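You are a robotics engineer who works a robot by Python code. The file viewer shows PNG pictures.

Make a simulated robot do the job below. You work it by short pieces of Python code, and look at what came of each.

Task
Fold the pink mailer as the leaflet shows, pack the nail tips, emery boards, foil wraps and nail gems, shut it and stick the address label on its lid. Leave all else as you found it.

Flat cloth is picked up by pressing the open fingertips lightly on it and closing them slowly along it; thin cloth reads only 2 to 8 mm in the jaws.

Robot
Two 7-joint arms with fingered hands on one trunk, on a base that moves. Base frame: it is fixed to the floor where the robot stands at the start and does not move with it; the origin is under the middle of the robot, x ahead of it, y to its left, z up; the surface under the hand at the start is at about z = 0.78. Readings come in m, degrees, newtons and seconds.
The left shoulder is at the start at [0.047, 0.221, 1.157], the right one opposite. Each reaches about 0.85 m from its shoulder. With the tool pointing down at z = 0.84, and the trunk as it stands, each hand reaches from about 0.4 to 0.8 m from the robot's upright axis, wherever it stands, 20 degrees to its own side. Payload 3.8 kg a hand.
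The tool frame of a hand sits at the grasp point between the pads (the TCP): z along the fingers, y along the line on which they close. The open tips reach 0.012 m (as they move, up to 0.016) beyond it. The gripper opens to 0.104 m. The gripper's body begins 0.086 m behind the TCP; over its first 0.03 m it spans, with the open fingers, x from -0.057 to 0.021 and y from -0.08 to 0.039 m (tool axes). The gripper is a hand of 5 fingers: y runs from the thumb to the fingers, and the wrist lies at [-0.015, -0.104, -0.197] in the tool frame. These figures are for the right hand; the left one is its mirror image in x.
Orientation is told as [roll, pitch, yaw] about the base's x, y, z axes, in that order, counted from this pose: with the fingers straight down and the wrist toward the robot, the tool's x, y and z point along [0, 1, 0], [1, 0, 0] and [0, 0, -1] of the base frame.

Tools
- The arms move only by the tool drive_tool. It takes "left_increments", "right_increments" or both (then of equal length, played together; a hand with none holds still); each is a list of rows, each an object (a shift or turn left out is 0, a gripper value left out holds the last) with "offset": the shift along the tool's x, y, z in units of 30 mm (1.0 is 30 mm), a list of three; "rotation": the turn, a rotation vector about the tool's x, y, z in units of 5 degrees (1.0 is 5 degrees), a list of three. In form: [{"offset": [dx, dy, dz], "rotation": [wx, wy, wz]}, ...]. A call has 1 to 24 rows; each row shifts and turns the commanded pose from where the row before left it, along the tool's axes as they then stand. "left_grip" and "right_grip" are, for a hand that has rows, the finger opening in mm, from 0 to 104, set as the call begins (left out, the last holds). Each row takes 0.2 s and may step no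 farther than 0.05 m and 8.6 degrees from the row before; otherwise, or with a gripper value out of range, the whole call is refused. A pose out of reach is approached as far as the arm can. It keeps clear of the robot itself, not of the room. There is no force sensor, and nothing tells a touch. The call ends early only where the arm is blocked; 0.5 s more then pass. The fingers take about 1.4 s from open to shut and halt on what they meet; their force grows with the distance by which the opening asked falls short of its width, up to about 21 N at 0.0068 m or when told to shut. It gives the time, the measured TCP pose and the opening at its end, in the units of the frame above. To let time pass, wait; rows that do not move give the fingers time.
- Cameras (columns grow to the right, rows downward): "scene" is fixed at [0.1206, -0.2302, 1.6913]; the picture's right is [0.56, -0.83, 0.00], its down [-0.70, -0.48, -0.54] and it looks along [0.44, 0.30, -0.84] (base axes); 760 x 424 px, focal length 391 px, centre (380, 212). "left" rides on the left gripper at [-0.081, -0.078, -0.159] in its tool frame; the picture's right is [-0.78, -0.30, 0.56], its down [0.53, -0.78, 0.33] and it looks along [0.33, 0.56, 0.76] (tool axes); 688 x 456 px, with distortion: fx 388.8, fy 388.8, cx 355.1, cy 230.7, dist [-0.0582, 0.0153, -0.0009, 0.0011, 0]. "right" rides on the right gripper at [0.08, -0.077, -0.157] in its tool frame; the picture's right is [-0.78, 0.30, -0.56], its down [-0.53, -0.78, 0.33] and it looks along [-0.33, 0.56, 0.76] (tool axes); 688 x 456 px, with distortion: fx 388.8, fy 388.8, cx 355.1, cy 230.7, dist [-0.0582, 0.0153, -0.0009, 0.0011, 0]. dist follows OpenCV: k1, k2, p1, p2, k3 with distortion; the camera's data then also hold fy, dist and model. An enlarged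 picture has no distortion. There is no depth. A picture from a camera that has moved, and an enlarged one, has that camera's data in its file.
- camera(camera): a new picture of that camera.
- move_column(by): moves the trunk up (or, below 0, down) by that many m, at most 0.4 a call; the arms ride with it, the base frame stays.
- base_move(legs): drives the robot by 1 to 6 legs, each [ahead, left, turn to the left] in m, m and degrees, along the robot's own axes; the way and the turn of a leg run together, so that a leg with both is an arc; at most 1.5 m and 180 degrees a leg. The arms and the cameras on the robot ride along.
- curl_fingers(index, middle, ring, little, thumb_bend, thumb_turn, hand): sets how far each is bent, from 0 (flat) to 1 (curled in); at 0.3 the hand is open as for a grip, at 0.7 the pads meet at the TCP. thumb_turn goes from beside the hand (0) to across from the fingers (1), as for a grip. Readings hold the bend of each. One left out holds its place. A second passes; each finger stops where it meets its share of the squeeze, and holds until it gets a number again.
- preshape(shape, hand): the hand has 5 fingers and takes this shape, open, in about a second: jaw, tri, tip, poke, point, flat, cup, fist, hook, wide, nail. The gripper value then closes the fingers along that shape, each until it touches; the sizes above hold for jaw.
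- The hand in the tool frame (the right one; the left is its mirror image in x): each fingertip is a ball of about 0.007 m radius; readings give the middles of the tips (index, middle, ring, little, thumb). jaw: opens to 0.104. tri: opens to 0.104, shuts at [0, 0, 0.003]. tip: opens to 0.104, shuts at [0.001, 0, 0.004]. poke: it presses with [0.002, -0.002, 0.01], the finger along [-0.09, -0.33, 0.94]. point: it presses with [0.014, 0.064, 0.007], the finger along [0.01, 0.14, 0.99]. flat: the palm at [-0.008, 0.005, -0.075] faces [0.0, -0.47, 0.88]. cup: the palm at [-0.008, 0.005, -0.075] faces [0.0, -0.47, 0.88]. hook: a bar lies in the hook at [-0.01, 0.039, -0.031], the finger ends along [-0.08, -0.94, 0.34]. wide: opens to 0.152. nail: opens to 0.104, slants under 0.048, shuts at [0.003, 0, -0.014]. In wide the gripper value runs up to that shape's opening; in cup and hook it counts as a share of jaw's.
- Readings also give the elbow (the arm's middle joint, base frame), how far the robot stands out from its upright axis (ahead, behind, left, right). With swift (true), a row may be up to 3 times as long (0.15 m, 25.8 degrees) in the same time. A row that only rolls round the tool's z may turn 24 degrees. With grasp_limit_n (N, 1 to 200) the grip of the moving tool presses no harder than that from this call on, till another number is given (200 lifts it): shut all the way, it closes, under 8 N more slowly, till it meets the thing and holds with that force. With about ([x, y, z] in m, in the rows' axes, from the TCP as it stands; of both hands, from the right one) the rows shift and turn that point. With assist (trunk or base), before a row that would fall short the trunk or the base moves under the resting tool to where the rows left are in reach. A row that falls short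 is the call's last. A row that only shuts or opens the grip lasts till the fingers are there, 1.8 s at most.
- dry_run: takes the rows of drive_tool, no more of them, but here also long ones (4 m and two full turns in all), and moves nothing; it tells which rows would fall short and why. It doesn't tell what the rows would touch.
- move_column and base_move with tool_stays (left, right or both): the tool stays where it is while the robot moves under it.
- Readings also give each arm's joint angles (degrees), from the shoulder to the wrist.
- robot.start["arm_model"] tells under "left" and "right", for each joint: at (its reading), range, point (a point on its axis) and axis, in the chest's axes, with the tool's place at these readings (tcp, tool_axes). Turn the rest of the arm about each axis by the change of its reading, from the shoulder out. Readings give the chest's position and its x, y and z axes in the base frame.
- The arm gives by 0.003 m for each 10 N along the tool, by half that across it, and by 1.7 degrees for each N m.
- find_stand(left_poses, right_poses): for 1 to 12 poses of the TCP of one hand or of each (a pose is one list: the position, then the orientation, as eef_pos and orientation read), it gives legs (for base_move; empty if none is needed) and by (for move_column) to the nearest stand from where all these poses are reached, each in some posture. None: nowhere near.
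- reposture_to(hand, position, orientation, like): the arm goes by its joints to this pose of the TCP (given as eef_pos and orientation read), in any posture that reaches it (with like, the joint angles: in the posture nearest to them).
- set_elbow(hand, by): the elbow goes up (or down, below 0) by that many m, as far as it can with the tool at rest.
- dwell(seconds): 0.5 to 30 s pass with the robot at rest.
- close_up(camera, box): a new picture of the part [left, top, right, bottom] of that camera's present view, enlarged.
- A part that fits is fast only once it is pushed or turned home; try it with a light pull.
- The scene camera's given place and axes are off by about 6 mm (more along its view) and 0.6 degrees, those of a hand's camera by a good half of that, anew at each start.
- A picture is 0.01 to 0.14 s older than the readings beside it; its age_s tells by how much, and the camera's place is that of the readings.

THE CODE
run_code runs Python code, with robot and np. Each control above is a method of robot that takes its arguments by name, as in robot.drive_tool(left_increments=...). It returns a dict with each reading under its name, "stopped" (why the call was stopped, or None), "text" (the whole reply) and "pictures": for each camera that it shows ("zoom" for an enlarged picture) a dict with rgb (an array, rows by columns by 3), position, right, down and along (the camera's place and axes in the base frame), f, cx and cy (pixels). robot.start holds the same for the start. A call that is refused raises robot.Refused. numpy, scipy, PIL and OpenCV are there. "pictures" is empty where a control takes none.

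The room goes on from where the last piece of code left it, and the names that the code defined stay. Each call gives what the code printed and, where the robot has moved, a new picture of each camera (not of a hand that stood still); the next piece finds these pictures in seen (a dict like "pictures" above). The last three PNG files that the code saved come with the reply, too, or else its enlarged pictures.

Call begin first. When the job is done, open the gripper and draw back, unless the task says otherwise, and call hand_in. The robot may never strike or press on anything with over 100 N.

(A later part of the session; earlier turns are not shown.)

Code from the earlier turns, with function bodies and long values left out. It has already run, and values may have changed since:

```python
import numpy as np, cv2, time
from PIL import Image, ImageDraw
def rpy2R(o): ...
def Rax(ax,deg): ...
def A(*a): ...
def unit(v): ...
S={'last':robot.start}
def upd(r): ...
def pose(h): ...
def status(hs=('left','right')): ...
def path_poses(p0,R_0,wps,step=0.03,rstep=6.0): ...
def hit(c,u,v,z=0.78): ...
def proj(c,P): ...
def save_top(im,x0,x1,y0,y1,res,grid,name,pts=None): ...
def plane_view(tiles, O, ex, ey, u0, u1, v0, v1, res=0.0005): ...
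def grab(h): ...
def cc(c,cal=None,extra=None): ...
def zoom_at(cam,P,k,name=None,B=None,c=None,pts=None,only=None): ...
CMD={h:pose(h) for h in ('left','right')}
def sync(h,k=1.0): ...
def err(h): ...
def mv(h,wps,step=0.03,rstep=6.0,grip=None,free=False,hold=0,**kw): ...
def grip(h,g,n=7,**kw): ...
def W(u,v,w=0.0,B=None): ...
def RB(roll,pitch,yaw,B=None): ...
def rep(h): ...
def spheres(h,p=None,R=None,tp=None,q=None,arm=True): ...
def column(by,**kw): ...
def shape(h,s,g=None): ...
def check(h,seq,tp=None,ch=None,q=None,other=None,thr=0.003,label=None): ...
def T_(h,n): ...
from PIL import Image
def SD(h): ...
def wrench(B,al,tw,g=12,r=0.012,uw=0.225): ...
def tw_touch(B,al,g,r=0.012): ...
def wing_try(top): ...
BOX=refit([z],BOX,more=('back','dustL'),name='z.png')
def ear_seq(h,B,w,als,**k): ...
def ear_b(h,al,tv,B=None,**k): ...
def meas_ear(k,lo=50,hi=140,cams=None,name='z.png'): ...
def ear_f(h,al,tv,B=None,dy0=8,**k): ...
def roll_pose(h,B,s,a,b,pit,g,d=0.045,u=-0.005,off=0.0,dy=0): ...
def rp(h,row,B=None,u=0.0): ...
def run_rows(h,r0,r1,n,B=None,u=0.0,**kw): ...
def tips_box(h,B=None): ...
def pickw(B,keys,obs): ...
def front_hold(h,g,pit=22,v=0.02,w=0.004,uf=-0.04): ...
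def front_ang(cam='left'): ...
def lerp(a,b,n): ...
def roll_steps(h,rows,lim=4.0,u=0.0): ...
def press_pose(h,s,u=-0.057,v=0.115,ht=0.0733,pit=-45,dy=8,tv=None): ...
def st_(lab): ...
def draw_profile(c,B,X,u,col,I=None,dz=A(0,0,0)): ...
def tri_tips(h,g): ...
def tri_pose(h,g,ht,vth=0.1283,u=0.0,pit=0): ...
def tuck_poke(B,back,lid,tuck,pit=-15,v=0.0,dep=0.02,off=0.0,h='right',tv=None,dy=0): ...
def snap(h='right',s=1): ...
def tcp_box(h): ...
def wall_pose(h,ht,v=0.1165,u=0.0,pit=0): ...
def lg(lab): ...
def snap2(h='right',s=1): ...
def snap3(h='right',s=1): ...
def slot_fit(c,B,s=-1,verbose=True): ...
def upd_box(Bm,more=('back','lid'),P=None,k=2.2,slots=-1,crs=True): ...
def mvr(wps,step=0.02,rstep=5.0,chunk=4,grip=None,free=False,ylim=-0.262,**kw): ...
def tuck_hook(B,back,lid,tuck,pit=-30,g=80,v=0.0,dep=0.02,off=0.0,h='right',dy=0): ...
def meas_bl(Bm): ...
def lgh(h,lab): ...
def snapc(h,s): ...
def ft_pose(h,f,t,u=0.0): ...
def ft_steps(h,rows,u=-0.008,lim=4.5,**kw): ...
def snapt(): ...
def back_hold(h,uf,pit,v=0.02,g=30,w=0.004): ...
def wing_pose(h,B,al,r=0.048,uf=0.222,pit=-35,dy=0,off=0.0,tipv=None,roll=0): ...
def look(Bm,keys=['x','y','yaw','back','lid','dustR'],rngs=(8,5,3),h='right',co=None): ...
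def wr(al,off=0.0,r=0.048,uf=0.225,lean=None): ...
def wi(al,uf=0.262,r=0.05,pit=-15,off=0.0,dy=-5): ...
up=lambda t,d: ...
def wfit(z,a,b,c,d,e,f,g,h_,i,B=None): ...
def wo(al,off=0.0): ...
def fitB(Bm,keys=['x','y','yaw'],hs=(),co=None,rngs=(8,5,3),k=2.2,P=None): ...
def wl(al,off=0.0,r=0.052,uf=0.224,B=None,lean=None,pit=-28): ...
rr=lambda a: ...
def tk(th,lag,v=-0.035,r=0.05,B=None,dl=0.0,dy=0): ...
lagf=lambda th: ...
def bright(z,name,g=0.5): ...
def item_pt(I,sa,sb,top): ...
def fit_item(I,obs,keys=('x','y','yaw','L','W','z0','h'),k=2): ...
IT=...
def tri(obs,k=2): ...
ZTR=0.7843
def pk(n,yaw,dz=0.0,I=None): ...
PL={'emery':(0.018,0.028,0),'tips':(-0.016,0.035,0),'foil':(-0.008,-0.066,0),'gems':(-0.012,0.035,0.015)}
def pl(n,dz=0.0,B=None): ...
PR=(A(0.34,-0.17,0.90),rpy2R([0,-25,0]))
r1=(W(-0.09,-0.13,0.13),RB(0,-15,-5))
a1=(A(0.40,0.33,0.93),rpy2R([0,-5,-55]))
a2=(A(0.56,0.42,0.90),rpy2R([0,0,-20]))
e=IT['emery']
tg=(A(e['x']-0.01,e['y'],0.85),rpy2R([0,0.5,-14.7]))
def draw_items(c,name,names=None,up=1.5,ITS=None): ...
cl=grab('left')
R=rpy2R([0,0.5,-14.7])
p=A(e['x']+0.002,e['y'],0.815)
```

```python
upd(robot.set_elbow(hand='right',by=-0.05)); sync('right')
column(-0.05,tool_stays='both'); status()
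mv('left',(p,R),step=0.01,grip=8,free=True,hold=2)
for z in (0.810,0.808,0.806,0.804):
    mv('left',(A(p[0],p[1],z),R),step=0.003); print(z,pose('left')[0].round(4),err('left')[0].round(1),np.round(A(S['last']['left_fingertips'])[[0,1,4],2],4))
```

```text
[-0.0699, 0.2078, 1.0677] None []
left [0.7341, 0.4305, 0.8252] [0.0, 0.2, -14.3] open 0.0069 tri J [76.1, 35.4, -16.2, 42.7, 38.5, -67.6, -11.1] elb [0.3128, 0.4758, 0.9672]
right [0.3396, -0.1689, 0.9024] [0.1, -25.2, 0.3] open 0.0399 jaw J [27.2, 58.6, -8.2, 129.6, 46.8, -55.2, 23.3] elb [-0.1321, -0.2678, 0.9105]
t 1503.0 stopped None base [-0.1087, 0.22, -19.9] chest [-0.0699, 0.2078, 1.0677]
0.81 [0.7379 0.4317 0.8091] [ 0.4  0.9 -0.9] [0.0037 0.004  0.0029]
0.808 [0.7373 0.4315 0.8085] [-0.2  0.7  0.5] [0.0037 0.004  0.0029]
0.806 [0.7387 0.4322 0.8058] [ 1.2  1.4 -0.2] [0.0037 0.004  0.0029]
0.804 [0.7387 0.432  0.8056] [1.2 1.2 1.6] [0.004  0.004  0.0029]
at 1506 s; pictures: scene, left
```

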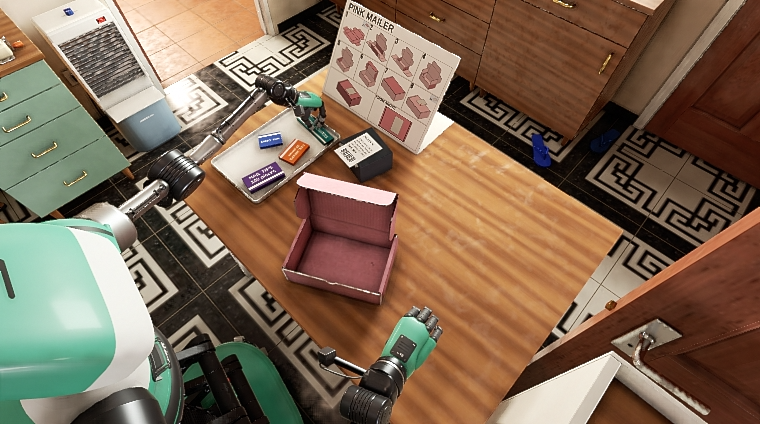

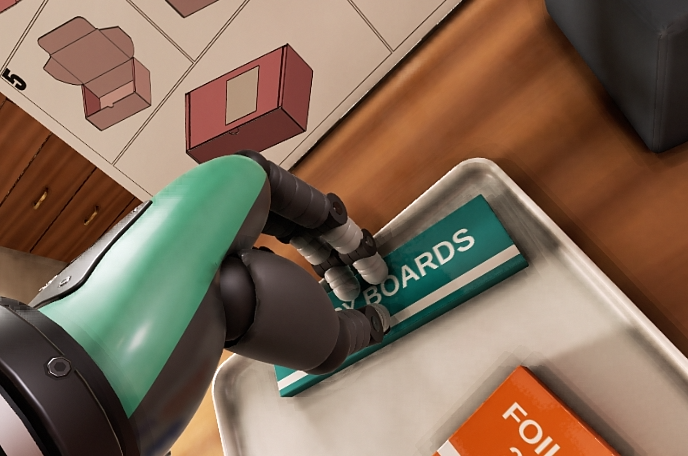

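```python
d=A(-0.967,0.254,0)
c=CMD['left']; mv('left',(c[0]+d*0.028,c[1]),step=0.004); rep('left')
mv('left',up(CMD['left'],0.03),step=0.01,free=True); grip('left',60,5)
cl=grab('left'); IT['emery2']=dict(IT['emery'],x=IT['emery']['x']-0.026*0.967,y=IT['emery']['y']+0.026*0.254)
draw_items(cl,'a.png',['emery2','foil','gems'],up=2)
zs=zoom_at('scene',A(0.68,0.44,0.79),6); draw_items(zs,'b.png',['emery2','foil','gems'],up=2)
```

```text
left err mm [ 0.9 -1.7  2.5] deg [-0.  -0.1 -0.2] bend [0.67, 0.67, 0.95, 0.96, 0.67, 1.0] J [67.0, 38.6, -13.6, 53.3, 40.5, -69.2, -8.6] elb [0.2944, 0.4973, 0.94]
at 1511 s; pictures: scene, left, a.png, b.png
```

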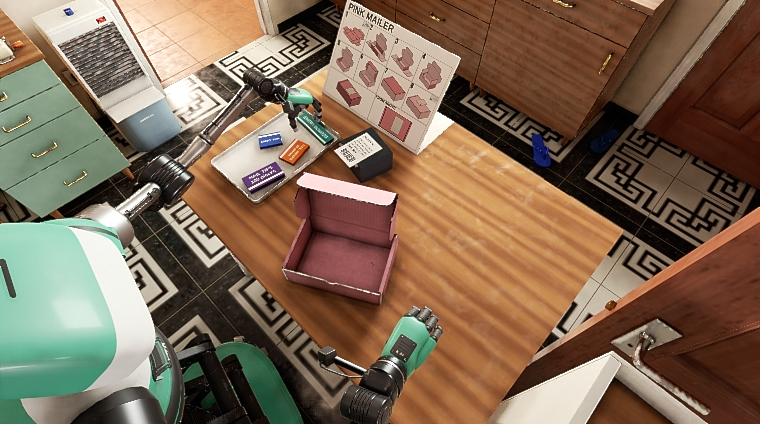

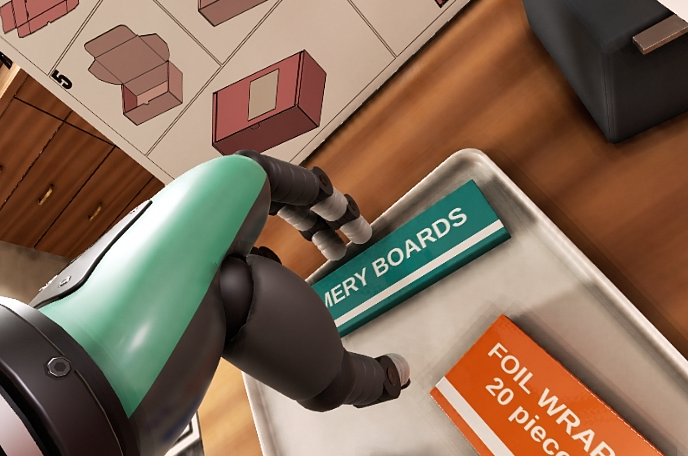

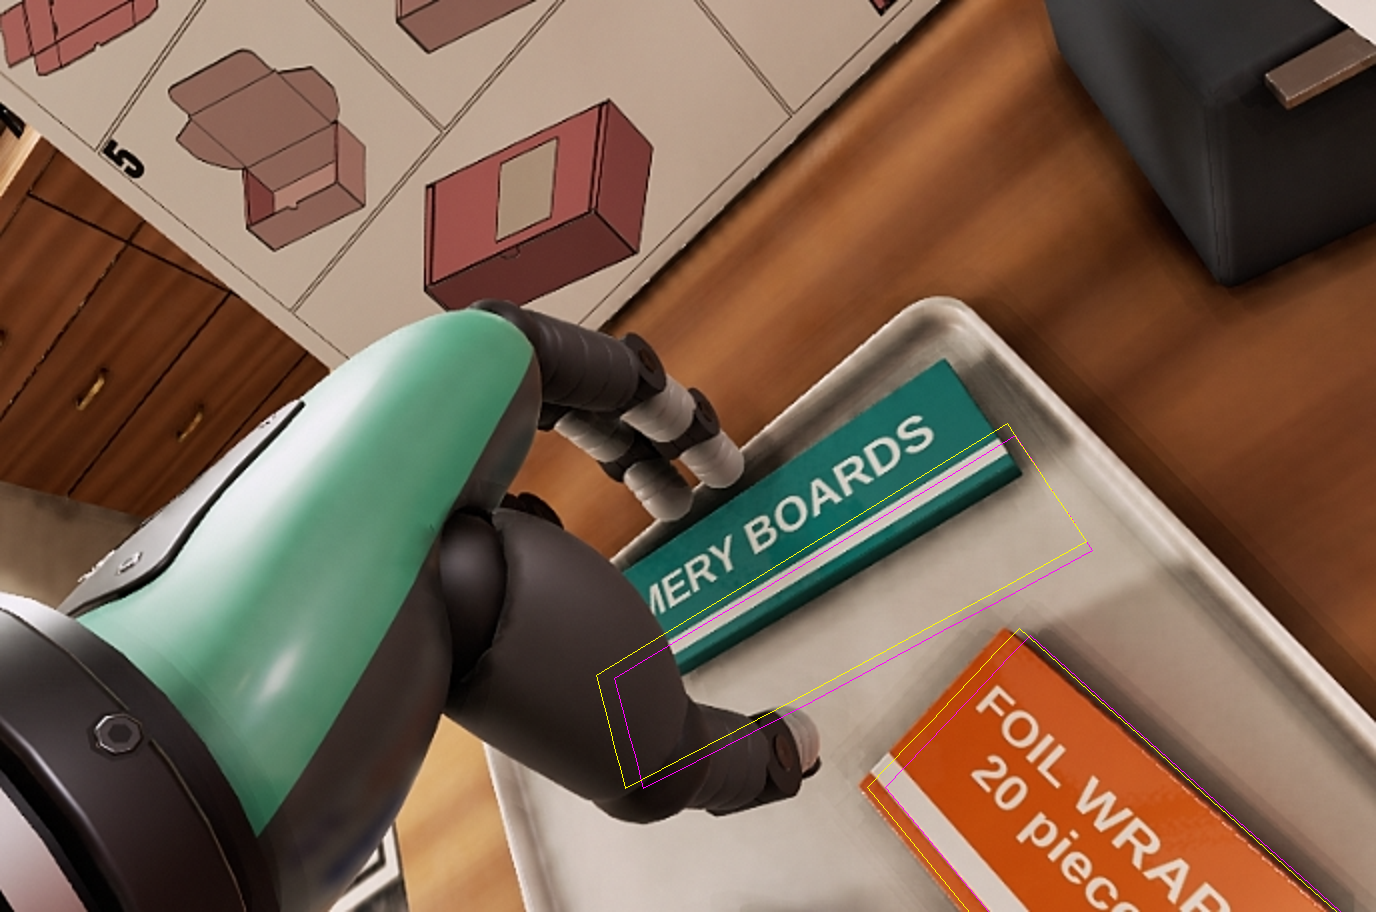

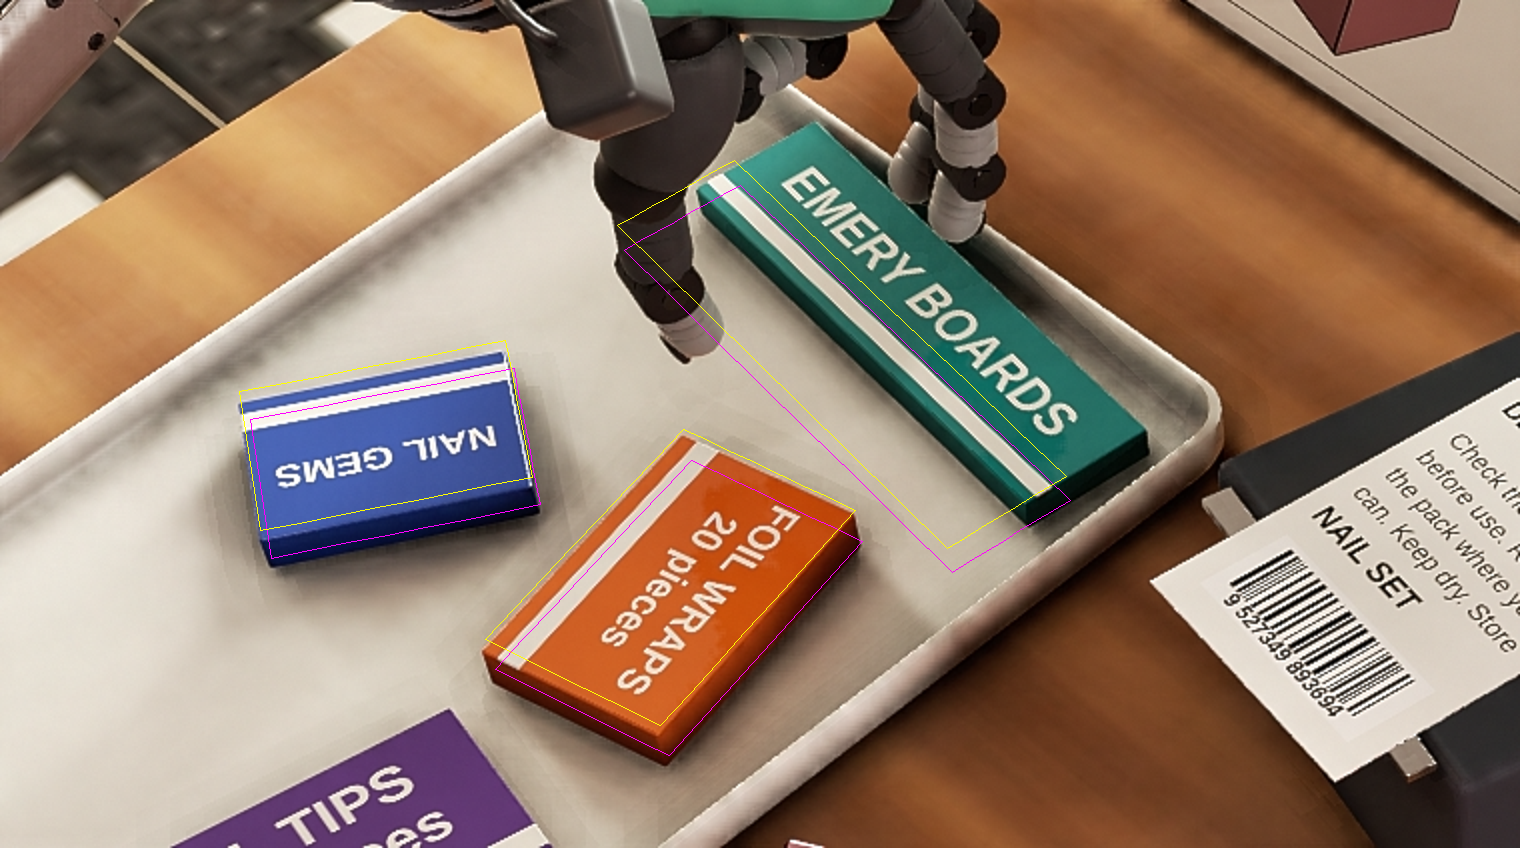

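```python
zl=zoom_at('left',A(0.748,0.375,0.795),4,'a.png')
zs2=zoom_at('scene',A(0.745,0.37,0.795),6)
Image.fromarray(zs2['rgb']).resize((1520,848),Image.BICUBIC).save('b.png')
for zz,nm in ((0.7945,'c.png'),):
    im=np.hstack([plane_view([cc(zl)],(0,0,zz),(1,0,0),(0,1,0),0.68,0.79,0.32,0.44,0.0002),plane_view([cc(zs2)],(0,0,zz),(1,0,0),(0,1,0),0.68,0.79,0.32,0.44,0.0002)])
    save_top(im[:,:600],0.68,0.79,0.32,0.44,0.0002,0.01,'t1.png'); save_top(im[:,600:],0.68,0.79,0.32,0.44,0.0002,0.01,'t2.png')
    Image.fromarray(np.hstack([np.array(Image.open('t1.png')),np.array(Image.open('t2.png'))])).save(nm)
Image.open('a.png').save('a.png'); Image.open('b.png').save('b.png'); Image.open('c.png').save('c.png')
print(zl['position'])
```

```text
[0.6159 0.3803 0.9937]
at 1511 s; pictures: a.png, b.png, c.png
```

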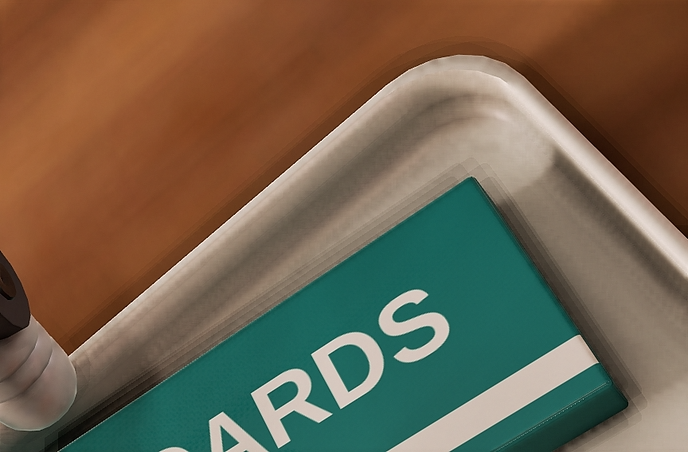

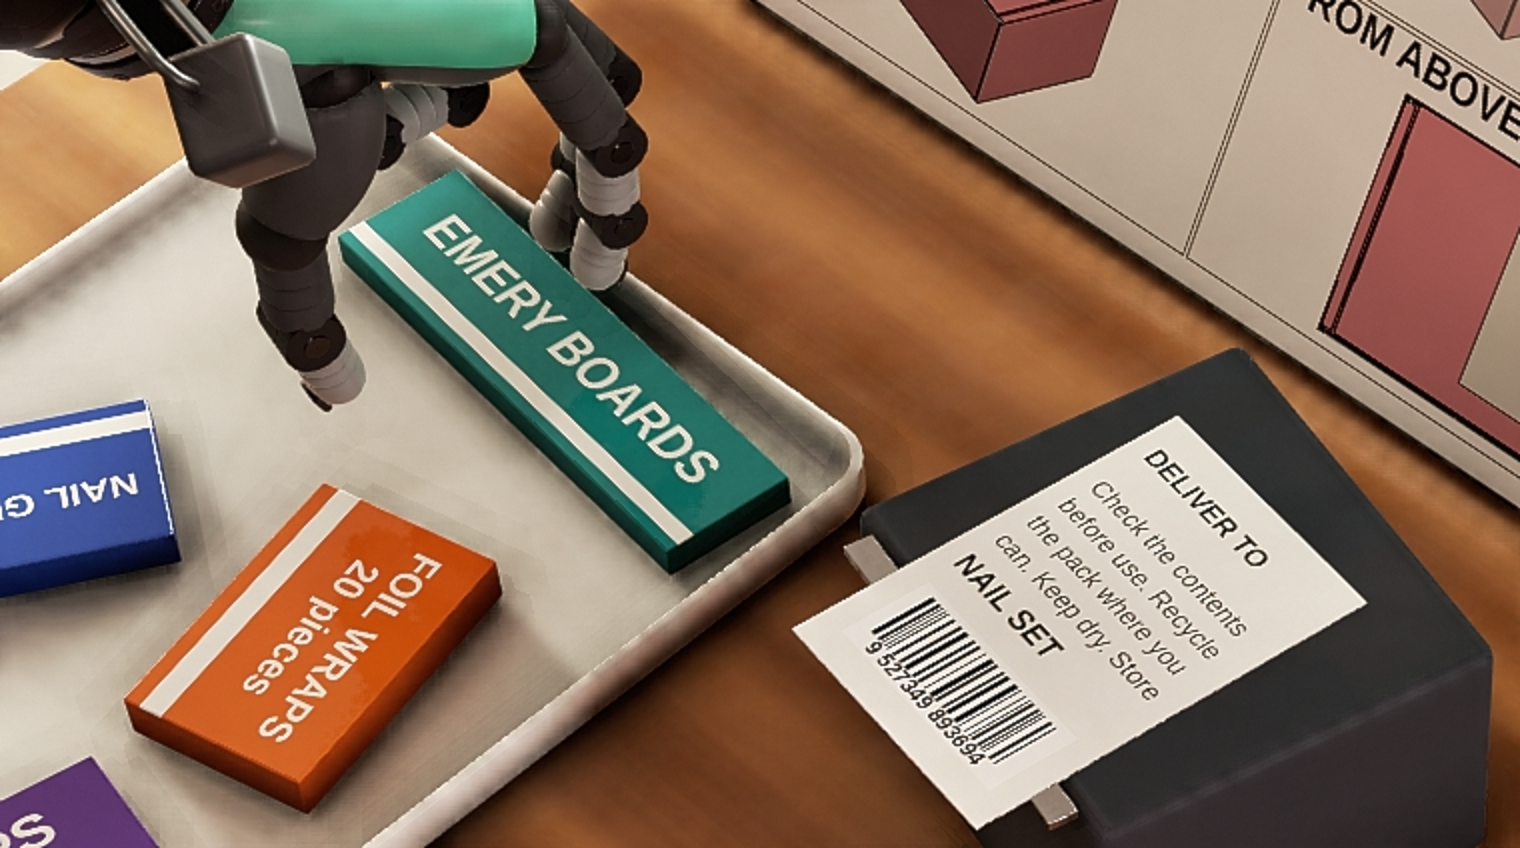

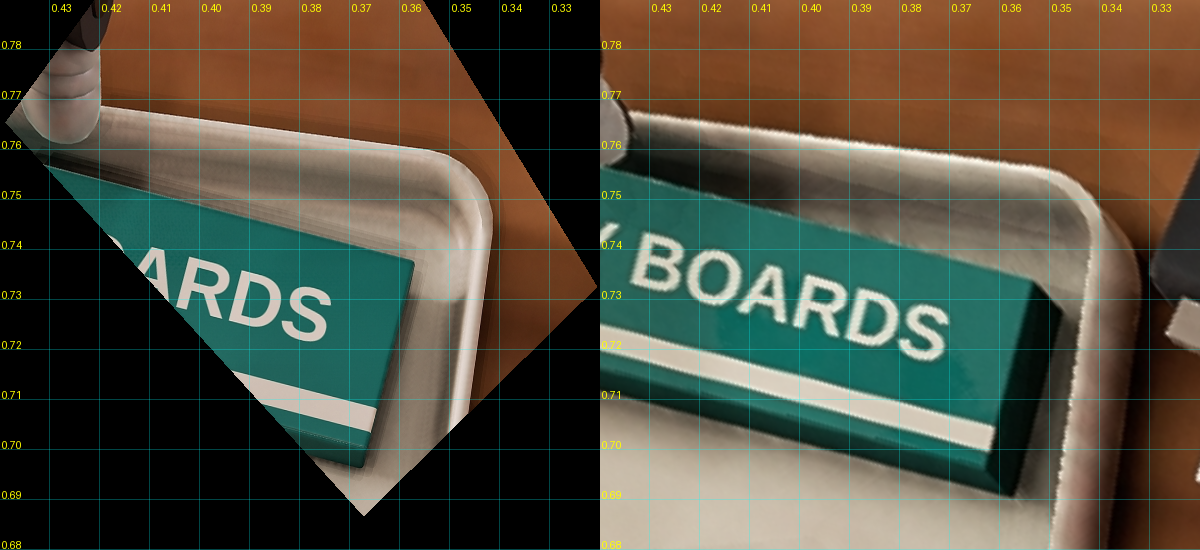

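```python
E=dict(IT['emery']); E['x']+=0.002; E['y']+=0.001
ea=Rax('z',E['yaw'])@A(1,0,0); eb=Rax('z',E['yaw'])@A(0,-1,0)   # along (to the left), across (away)
R=rpy2R([0,0.5,E['yaw']-90])
grip('left',48,5); tp=A(S['last']['left_fingertips']); print(tp.round(4))
fy=tp[:2,1].mean()
Pf=A(E['x'],E['y'],0)+ea*(-0.0575)+eb*(E['W']/2+0.0078)
p=Pf-eb*fy; print(Pf,p)
mv('left',(A(p[0],p[1],0.818),R),step=0.015,free=True,hold=2); rep('left')
zl=zoom_at('left',A(0.735,0.375,0.795),3,'a.png')
for z in (0.808,0.804,0.801,0.799,0.797):
    mv('left',(A(p[0],p[1],z),R),step=0.004); print(z,pose('left')[0].round(4),err('left')[0].round(1),np.round(A(S['last']['left_fingertips'])[[0,1,4],1],4))
    if err('left')[0][2]>2.0: break
zl=zoom_at('left',A(0.735,0.375,0.795),3,'b.png'); zoom_at('scene',A(0.745,0.37,0.795),6,'c.png');
```

```text
[[-0.0088  0.0315  0.004 ]
 [ 0.0088  0.0305  0.0044]
 [ 0.0252 -0.0067 -0.0555]
 [ 0.0362 -0.0088 -0.0615]
 [ 0.0001 -0.0317  0.002 ]]
[0.7486 0.3694 0.    ] [0.7186 0.3773 0.    ]
left err mm [-1.  -0.5 -0.2] deg [-0.   0.2 -0.1] bend [0.51, 0.52, 0.95, 0.96, 0.52, 1.0] J [71.0, 33.2, -17.1, 52.8, 35.8, -70.5, -3.0] elb [0.3051, 0.4678, 0.9444]
0.808 [0.7183 0.3784 0.8078] [-0.3  1.1 -0.2] [ 0.0315  0.0305 -0.0317]
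0.804 [0.7199 0.3779 0.8042] [1.3 0.6 0.2] [ 0.0315  0.0305 -0.0317]
0.801 [0.7202 0.378  0.8021] [1.6 0.7 1.1] [ 0.0315  0.0295 -0.0317]
0.799 [0.719  0.378  0.8008] [0.4 0.7 1.8] [ 0.0315  0.0302 -0.0317]
0.797 [0.7194 0.3775 0.8005] [0.8 0.2 3.5] [ 0.0315  0.0308 -0.0317]
at 1518 s; pictures: scene, left, a.png, b.png, c.png
```

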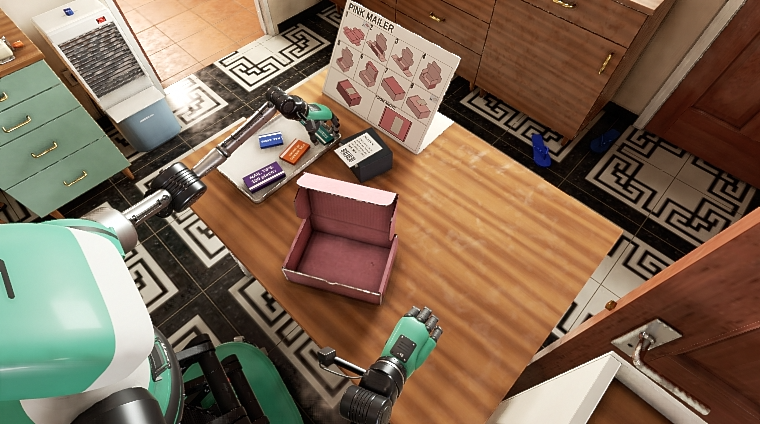

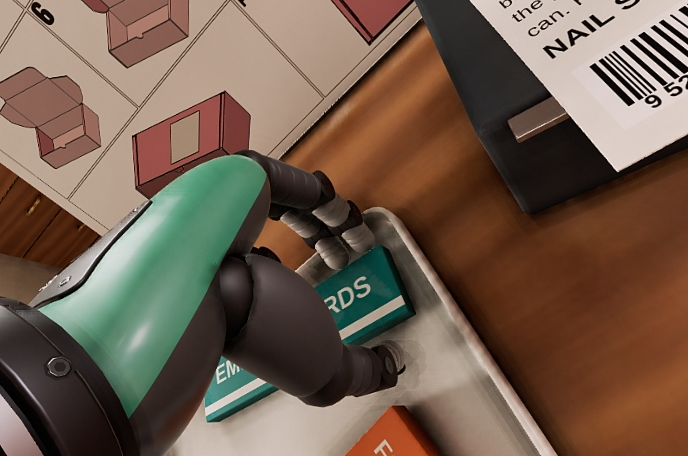

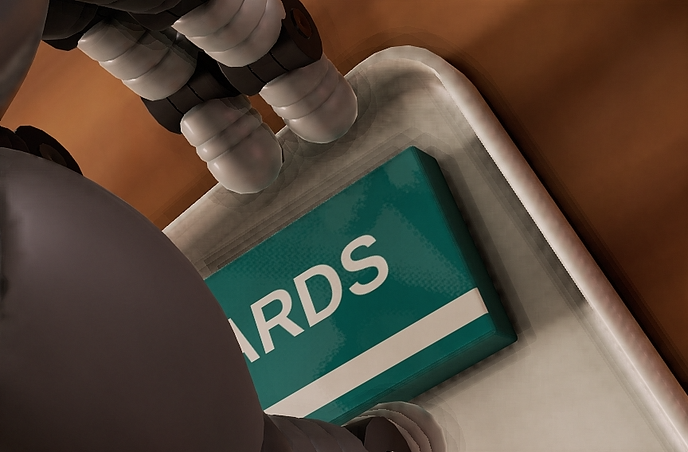

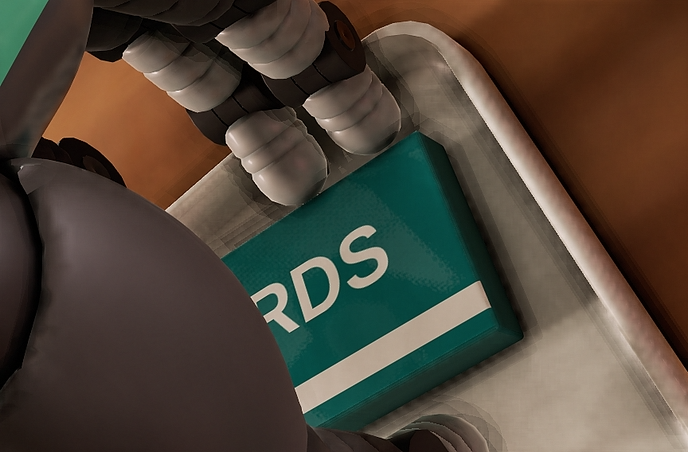

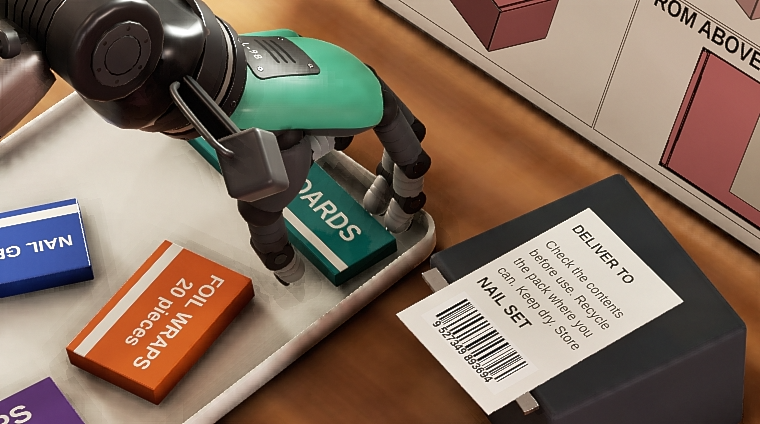

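```python
for dd,z in ((0.003,0.798),(0.006,0.797),(0.008,0.7965)):
    q_=p-eb*dd; mv('left',(A(q_[0],q_[1],z),R),step=0.003); print(z,pose('left')[0].round(4),err('left')[0].round(1),np.round(A(S['last']['left_fingertips'])[[0,1,4],1],4))
grip('left',0,6,grasp_limit_n=8); print(S['last']['left_opening'],np.round(S['last']['left_fingertips'],4)[[0,1,4]]); rep('left')
zl=zoom_at('left',A(0.725,0.375,0.795),2.5,'a.png')
c=CMD['left']; mv('left',(c[0]-eb*0.012+ea*0.004+A(0,0,0.002),c[1]),step=0.004); rep('left')
zoom_at('scene',A(0.72,0.40,0.795),6,'b.png');
```

```text
0.798 [0.7152 0.3783 0.7982] [-0.5  0.2  0.2] [ 0.0315  0.0315 -0.0317]
0.797 [0.7137 0.3783 0.7967] [ 0.9 -0.5 -0.3] [ 0.0315  0.0315 -0.0317]
0.7965 [0.711  0.3788 0.7973] [ 0.1 -0.5  0.8] [ 0.0315  0.0315 -0.0317]
0.0351 [[-0.0094  0.0238  0.0035]
 [ 0.0082  0.0254  0.0038]
 [ 0.0011 -0.027   0.0033]]
left err mm [ 0.1 -0.6  0.4] deg [ 0.  -0.  -0.1] bend [0.57, 0.56, 1.0, 1.0, 0.56, 1.0] J [66.9, 33.9, -16.3, 55.7, 36.0, -69.0, -2.1] elb [0.2966, 0.4765, 0.9316]
left err mm [ 1.3  1.3 -1. ] deg [-0.  -0.1 -0.1] bend [0.57, 0.57, 1.0, 1.0, 0.56, 1.0] J [64.0, 35.7, -15.1, 60.2, 36.9, -70.4, -1.2] elb [0.2888, 0.4876, 0.9239]
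at 1523 s; pictures: scene, left, a.png, b.png
```

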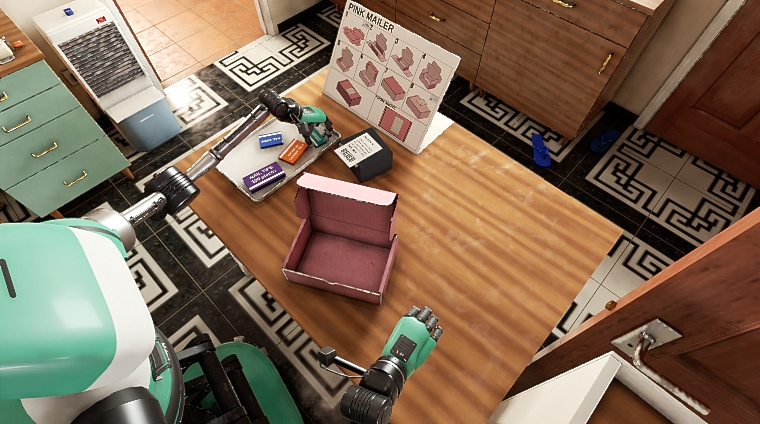

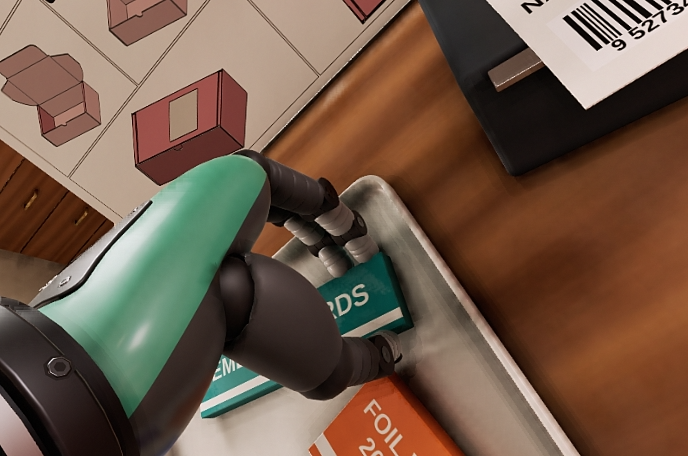

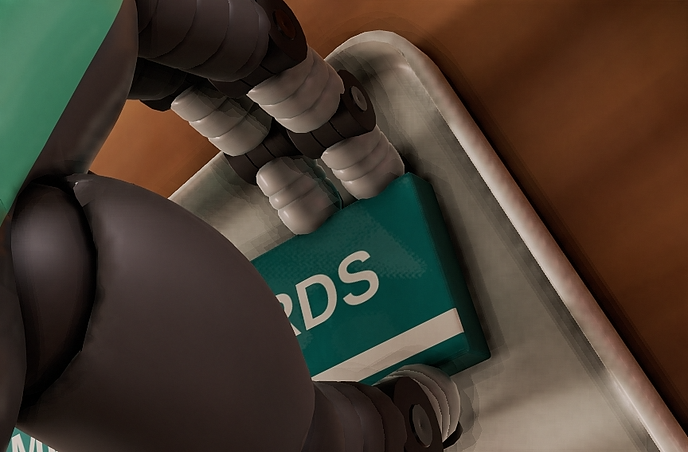

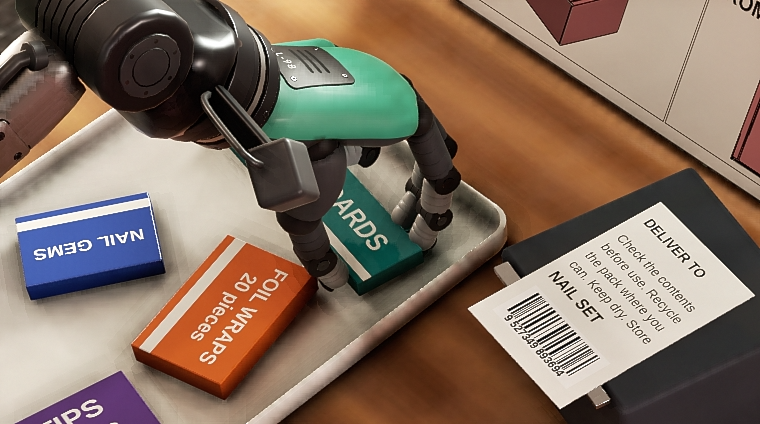

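```python
c=CMD['left']; mv('left',(c[0]-A(0,0,0.001),c[1]),step=0.004)
grip('left',44,4); mv('left',up(CMD['left'],0.022),step=0.008,free=True)
c=CMD['left']; mv('left',(c[0]+ea*0.057,c[1]),step=0.02,free=True,grip=52,hold=3)
cl=grab('left'); Image.fromarray(cl['rgb']).resize((1376,912),Image.BICUBIC).save('a.png'); rep('left')
zs=zoom_at('scene',A(0.70,0.43,0.795),6); Image.fromarray(zs['rgb']).resize((1520,848),Image.BICUBIC).save('b.png')
```

```text
left err mm [-0.2  0.9 -0.4] deg [-0. -0. -0.] bend [0.5, 0.5, 0.95, 0.97, 0.51, 1.0] J [69.2, 38.4, -13.2, 51.8, 39.9, -70.5, -9.7] elb [0.2955, 0.4961, 0.9488]
at 1528 s; pictures: scene, left, a.png, b.png
```

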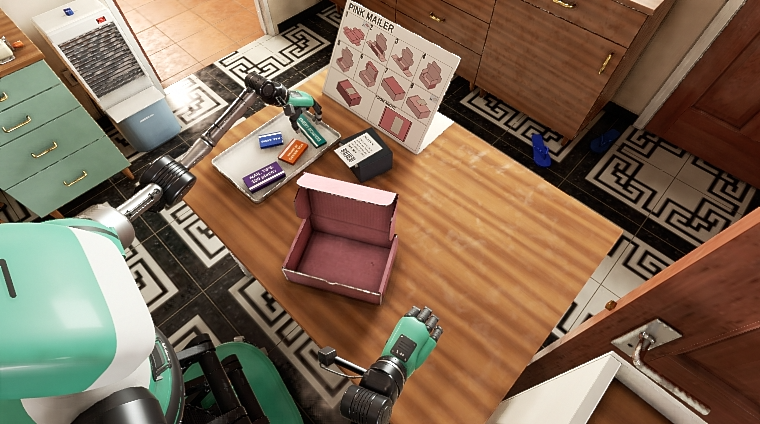

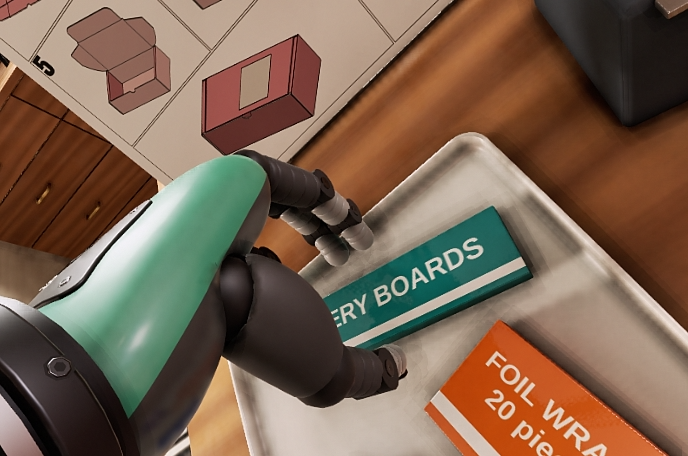

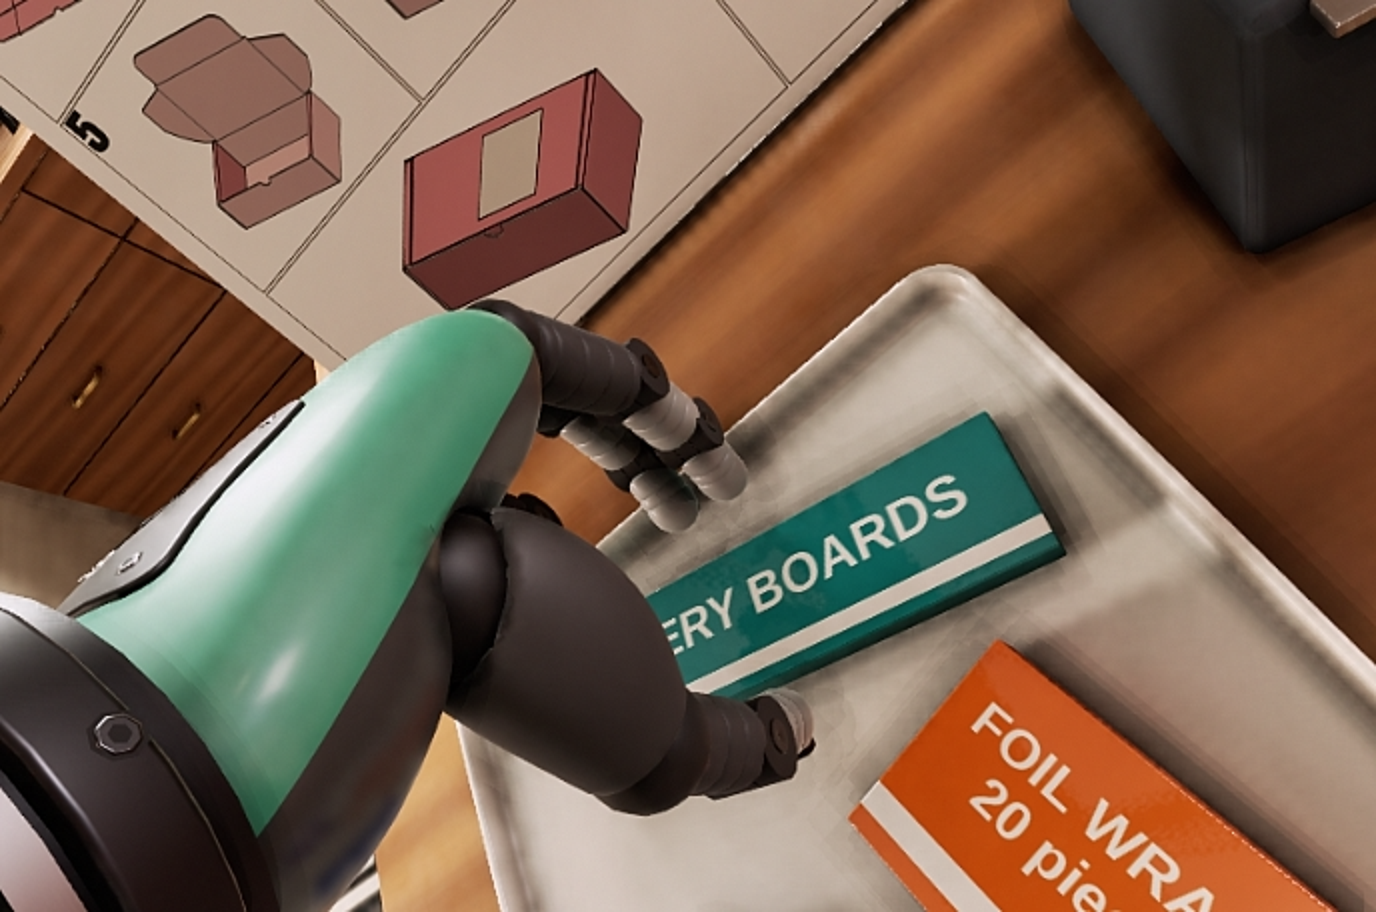

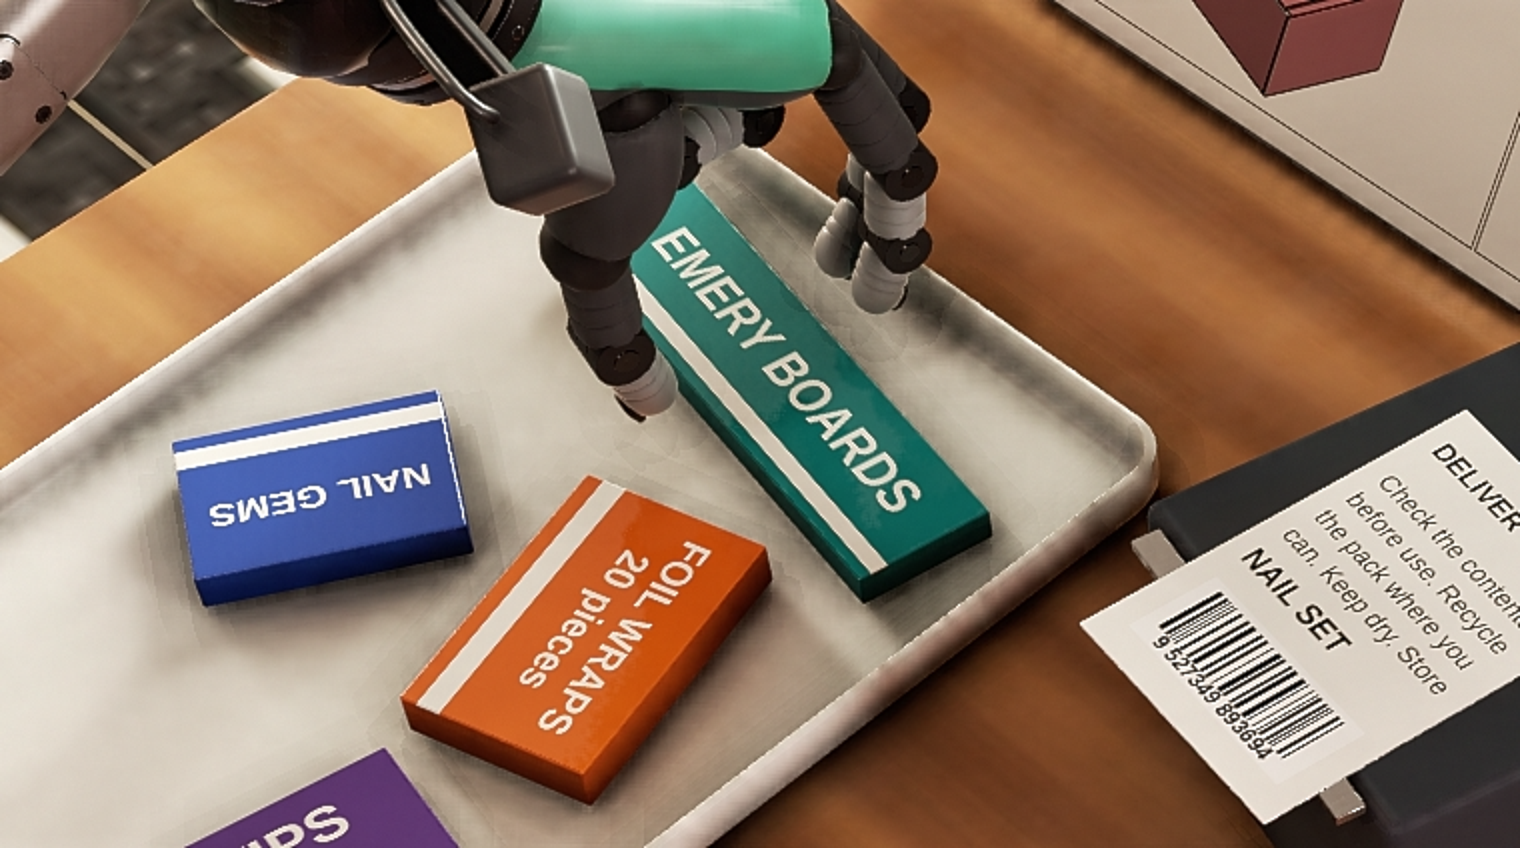

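```python
k=cc(cl); P1=hit(k,985/2,411/2,0.7945); P2=hit(k,1056/2,535/2,0.7945); P3=hit(k,647/2,597/2,0.7945)
ea=unit(P3-P1); eb=A(ea[1],-ea[0],0); ctr=P1+ea*0.075-eb*0.0188; yaw=np.degrees(np.arctan2(ea[1],ea[0])); print(P1,P2,ctr,yaw,np.linalg.norm(P1-P2))
R=rpy2R([0,1.0,yaw-90])
def feel(h,p,R,z0,z1,st=0.0015,thr=1.3):
    for z in np.arange(z0,z1-1e-6,-st):
        mv(h,(A(p[0],p[1],z),R),step=0.004); e_=err(h)[0]; print(round(z,4),pose(h)[0].round(4),e_.round(1))
        if e_[2]>thr: break
mv('left',(A(ctr[0],ctr[1],0.812),R),step=0.01,free=True); feel('left',ctr,R,0.800,0.7935)
grip('left',0,7,grasp_limit_n=10); print(S['last']['left_opening'],np.round(S['last']['left_fingertips'],4)[[0,1,4]]); rep('left')
zg=pose('left')[0][2]
mv('left',up(CMD['left'],0.035),step=0.008); print(S['last']['left_opening'])
zoom_at('scene',A(0.70,0.43,0.82),6,'b.png');
```

```text
[0.7138 0.3665 0.7945] [0.6793 0.3777 0.7945] [0.7199 0.4436 0.7945] 71.34814990194174 0.036260936423520955
0.8 [0.72   0.442  0.7996] [ 0.1 -1.6 -0.4]
0.7985 [0.7205 0.4425 0.7992] [ 0.6 -1.1  0.7]
0.797 [0.719  0.4416 0.7963] [-0.9 -2.  -0.7]
0.7955 [0.7194 0.4423 0.7963] [-0.5 -1.3  0.8]
0.794 [0.7194 0.442  0.796 ] [-0.5 -1.6  2. ]
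0.0371 [[-0.0091  0.025   0.0038]
 [ 0.0082  0.0255  0.0032]
 [-0.0006 -0.0254  0.0026]]
left err mm [ 0.4 -1.2  2.7] deg [-0.2 -0.2 -0. ] bend [0.56, 0.56, 1.0, 1.0, 0.56, 1.0] J [70.7, 37.0, -13.1, 45.1, 42.1, -67.4, -17.2] elb [0.3, 0.4852, 0.9502]
0.0368
at 1536 s; pictures: scene, left, b.png
```

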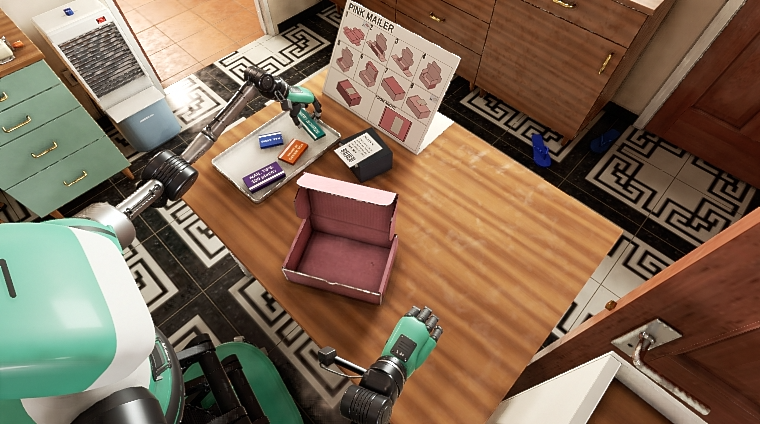

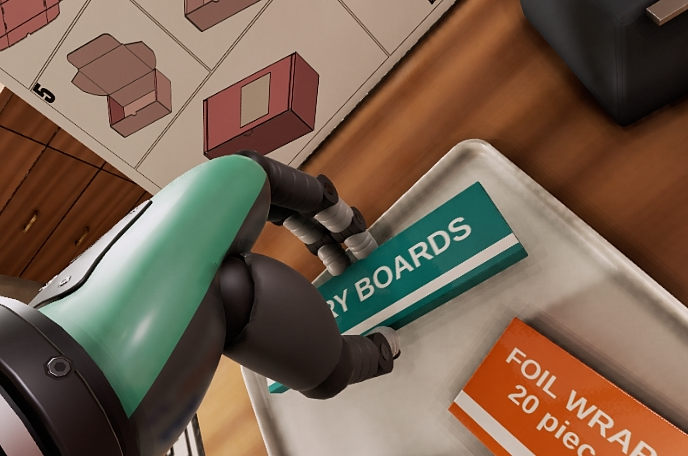

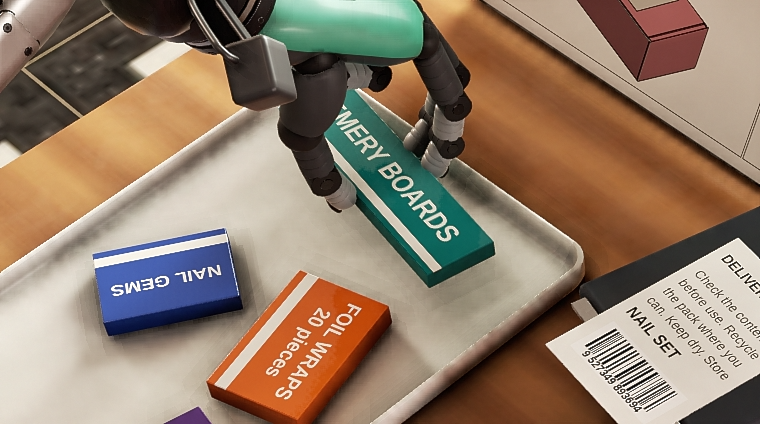

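```python
GE=zg-ZTR
c=CMD['left']
mv('left',[(A(0.70,0.44,0.88),c[1]),(A(0.52,0.42,0.895),c[1])],step=0.02,free=True)
column(0.135,tool_stays='both'); status()
B9=fitB(dict(BOX),keys=['x','y','yaw','lid','tuck'],rngs=(4,3,2))
def route(n,du=0):
    u,v,w=PL[n]; Rb=RB(0,1.0,0)
    return [(A(0.38,0.33,0.895),rpy2R([0,1,-5])),(W(-0.10,0.13,0.112),RB(0,1,-8)),(W(-0.05,v,0.108),Rb),(W(u,v,0.100),Rb),(W(u,v,w+0.03),Rb)]
PL['emery']=(0.014,0.028,0)
ps=path_poses(*CMD['left'],route('emery'),0.05,15)
check('left',[(i,p,BOX) for i,p in enumerate(ps)],tp=A(S['last']['left_fingertips']),thr=0.012,other=spheres('right'))
```

```text
[-0.1121, 0.2227, 1.2069] None []
left [0.5204, 0.4185, 0.8927] [-0.1, 1.3, -18.6] open 0.0363 tri J [16.3, 44.0, 1.6, 99.4, 41.4, -73.7, 6.9] elb [0.1343, 0.583, 1.004]
right [0.3405, -0.1686, 0.9002] [0.2, -25.0, -0.1] open 0.0399 jaw J [15.0, 48.5, -21.7, 111.1, 34.1, -36.9, 17.2] elb [-0.1622, -0.2201, 1.0101]
t 1541.3 stopped None base [-0.1086, 0.2199, -19.9] chest [-0.1121, 0.2227, 1.2069]
{'x': 0.4133, 'y': 0.0729, 'yaw': 18.9684, 'lid': -0.4439, 'tuck': 71.4684} n 52 med 0.09
0 [ 11.  42.   2. 109.  36. -77.  16.]  elb [0.12 0.59 0.99] (0.423, 'cam', 'cam') [] []
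1 [  6.  40.   2. 118.  30. -81.  24.]  elb [0.1  0.58 0.98] (0.384, 'cam', 'cam') [] []
2 [  3.  38.  -0. 126.  23. -85.  32.]  elb [0.08 0.58 0.97] (0.347, 'cam', 'cam') [] []
3 [  1.  36.  -4. 132.  16. -90.  38.]  elb [0.07 0.57 0.96] (0.311, 'cam', 'cam') [] []
4 [  5.  30. -15. 134.   6. -97.  46.]  elb [0.08 0.54 0.95] (0.26, 'cam', 'cam') [] []
5 [   9.   24.  -25.  134.   -5. -104.   52.]  elb [0.08 0.5  0.94] (0.209, 'cam', 'cam') [] []
6 [  12.   18.  -35.  132.  -14. -110.   57.]  elb [0.08 0.46 0.93] (0.159, 'cam', 'cam') [] []
7 [  13.    8.  -41.  127.  -25. -114.   59.]  elb [0.07 0.41 0.92] (0.111, 'cam', 'cam') [] []
8 [  18.    3.  -40.  118.  -26. -114.   61.]  elb [0.08 0.38 0.92] (0.093, 'cam', 'cam') [] []
9 [  24.   -1.  -39.  109.  -26. -112.   63.]  elb [0.1  0.35 0.94] (0.086, 'cam', 'cam') [] []
10 [  29.   -6.  -38.   98.  -26. -110.   66.]  elb [0.12 0.33 0.95] (0.09, 'cam', 'cam') [] []
11 [  31.   -4.  -35.   95.  -24. -107.   64.]  elb [0.13 0.33 0.95] (0.118, 'cam', 'cam') [] []
12 [  33.   -3.  -32.   92.  -22. -104.   63.]  elb [0.14 0.33 0.96] (0.142, 'cam', 'palm') [] []
13 [ 31.  -2. -32.  89. -22. -99.  65.]  elb [0.13 0.34 0.95] (0.131, 'cam', 'palm') [] []
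14 [ 29.  -2. -33.  85. -23. -94.  68.]  elb [0.13 0.34 0.95] (0.126, 'cam', 'palm') [] ['back:middle1(in) 8', 'lid:middle1(in) 11']
at 1541 s; pictures: scene, left, a.png
```

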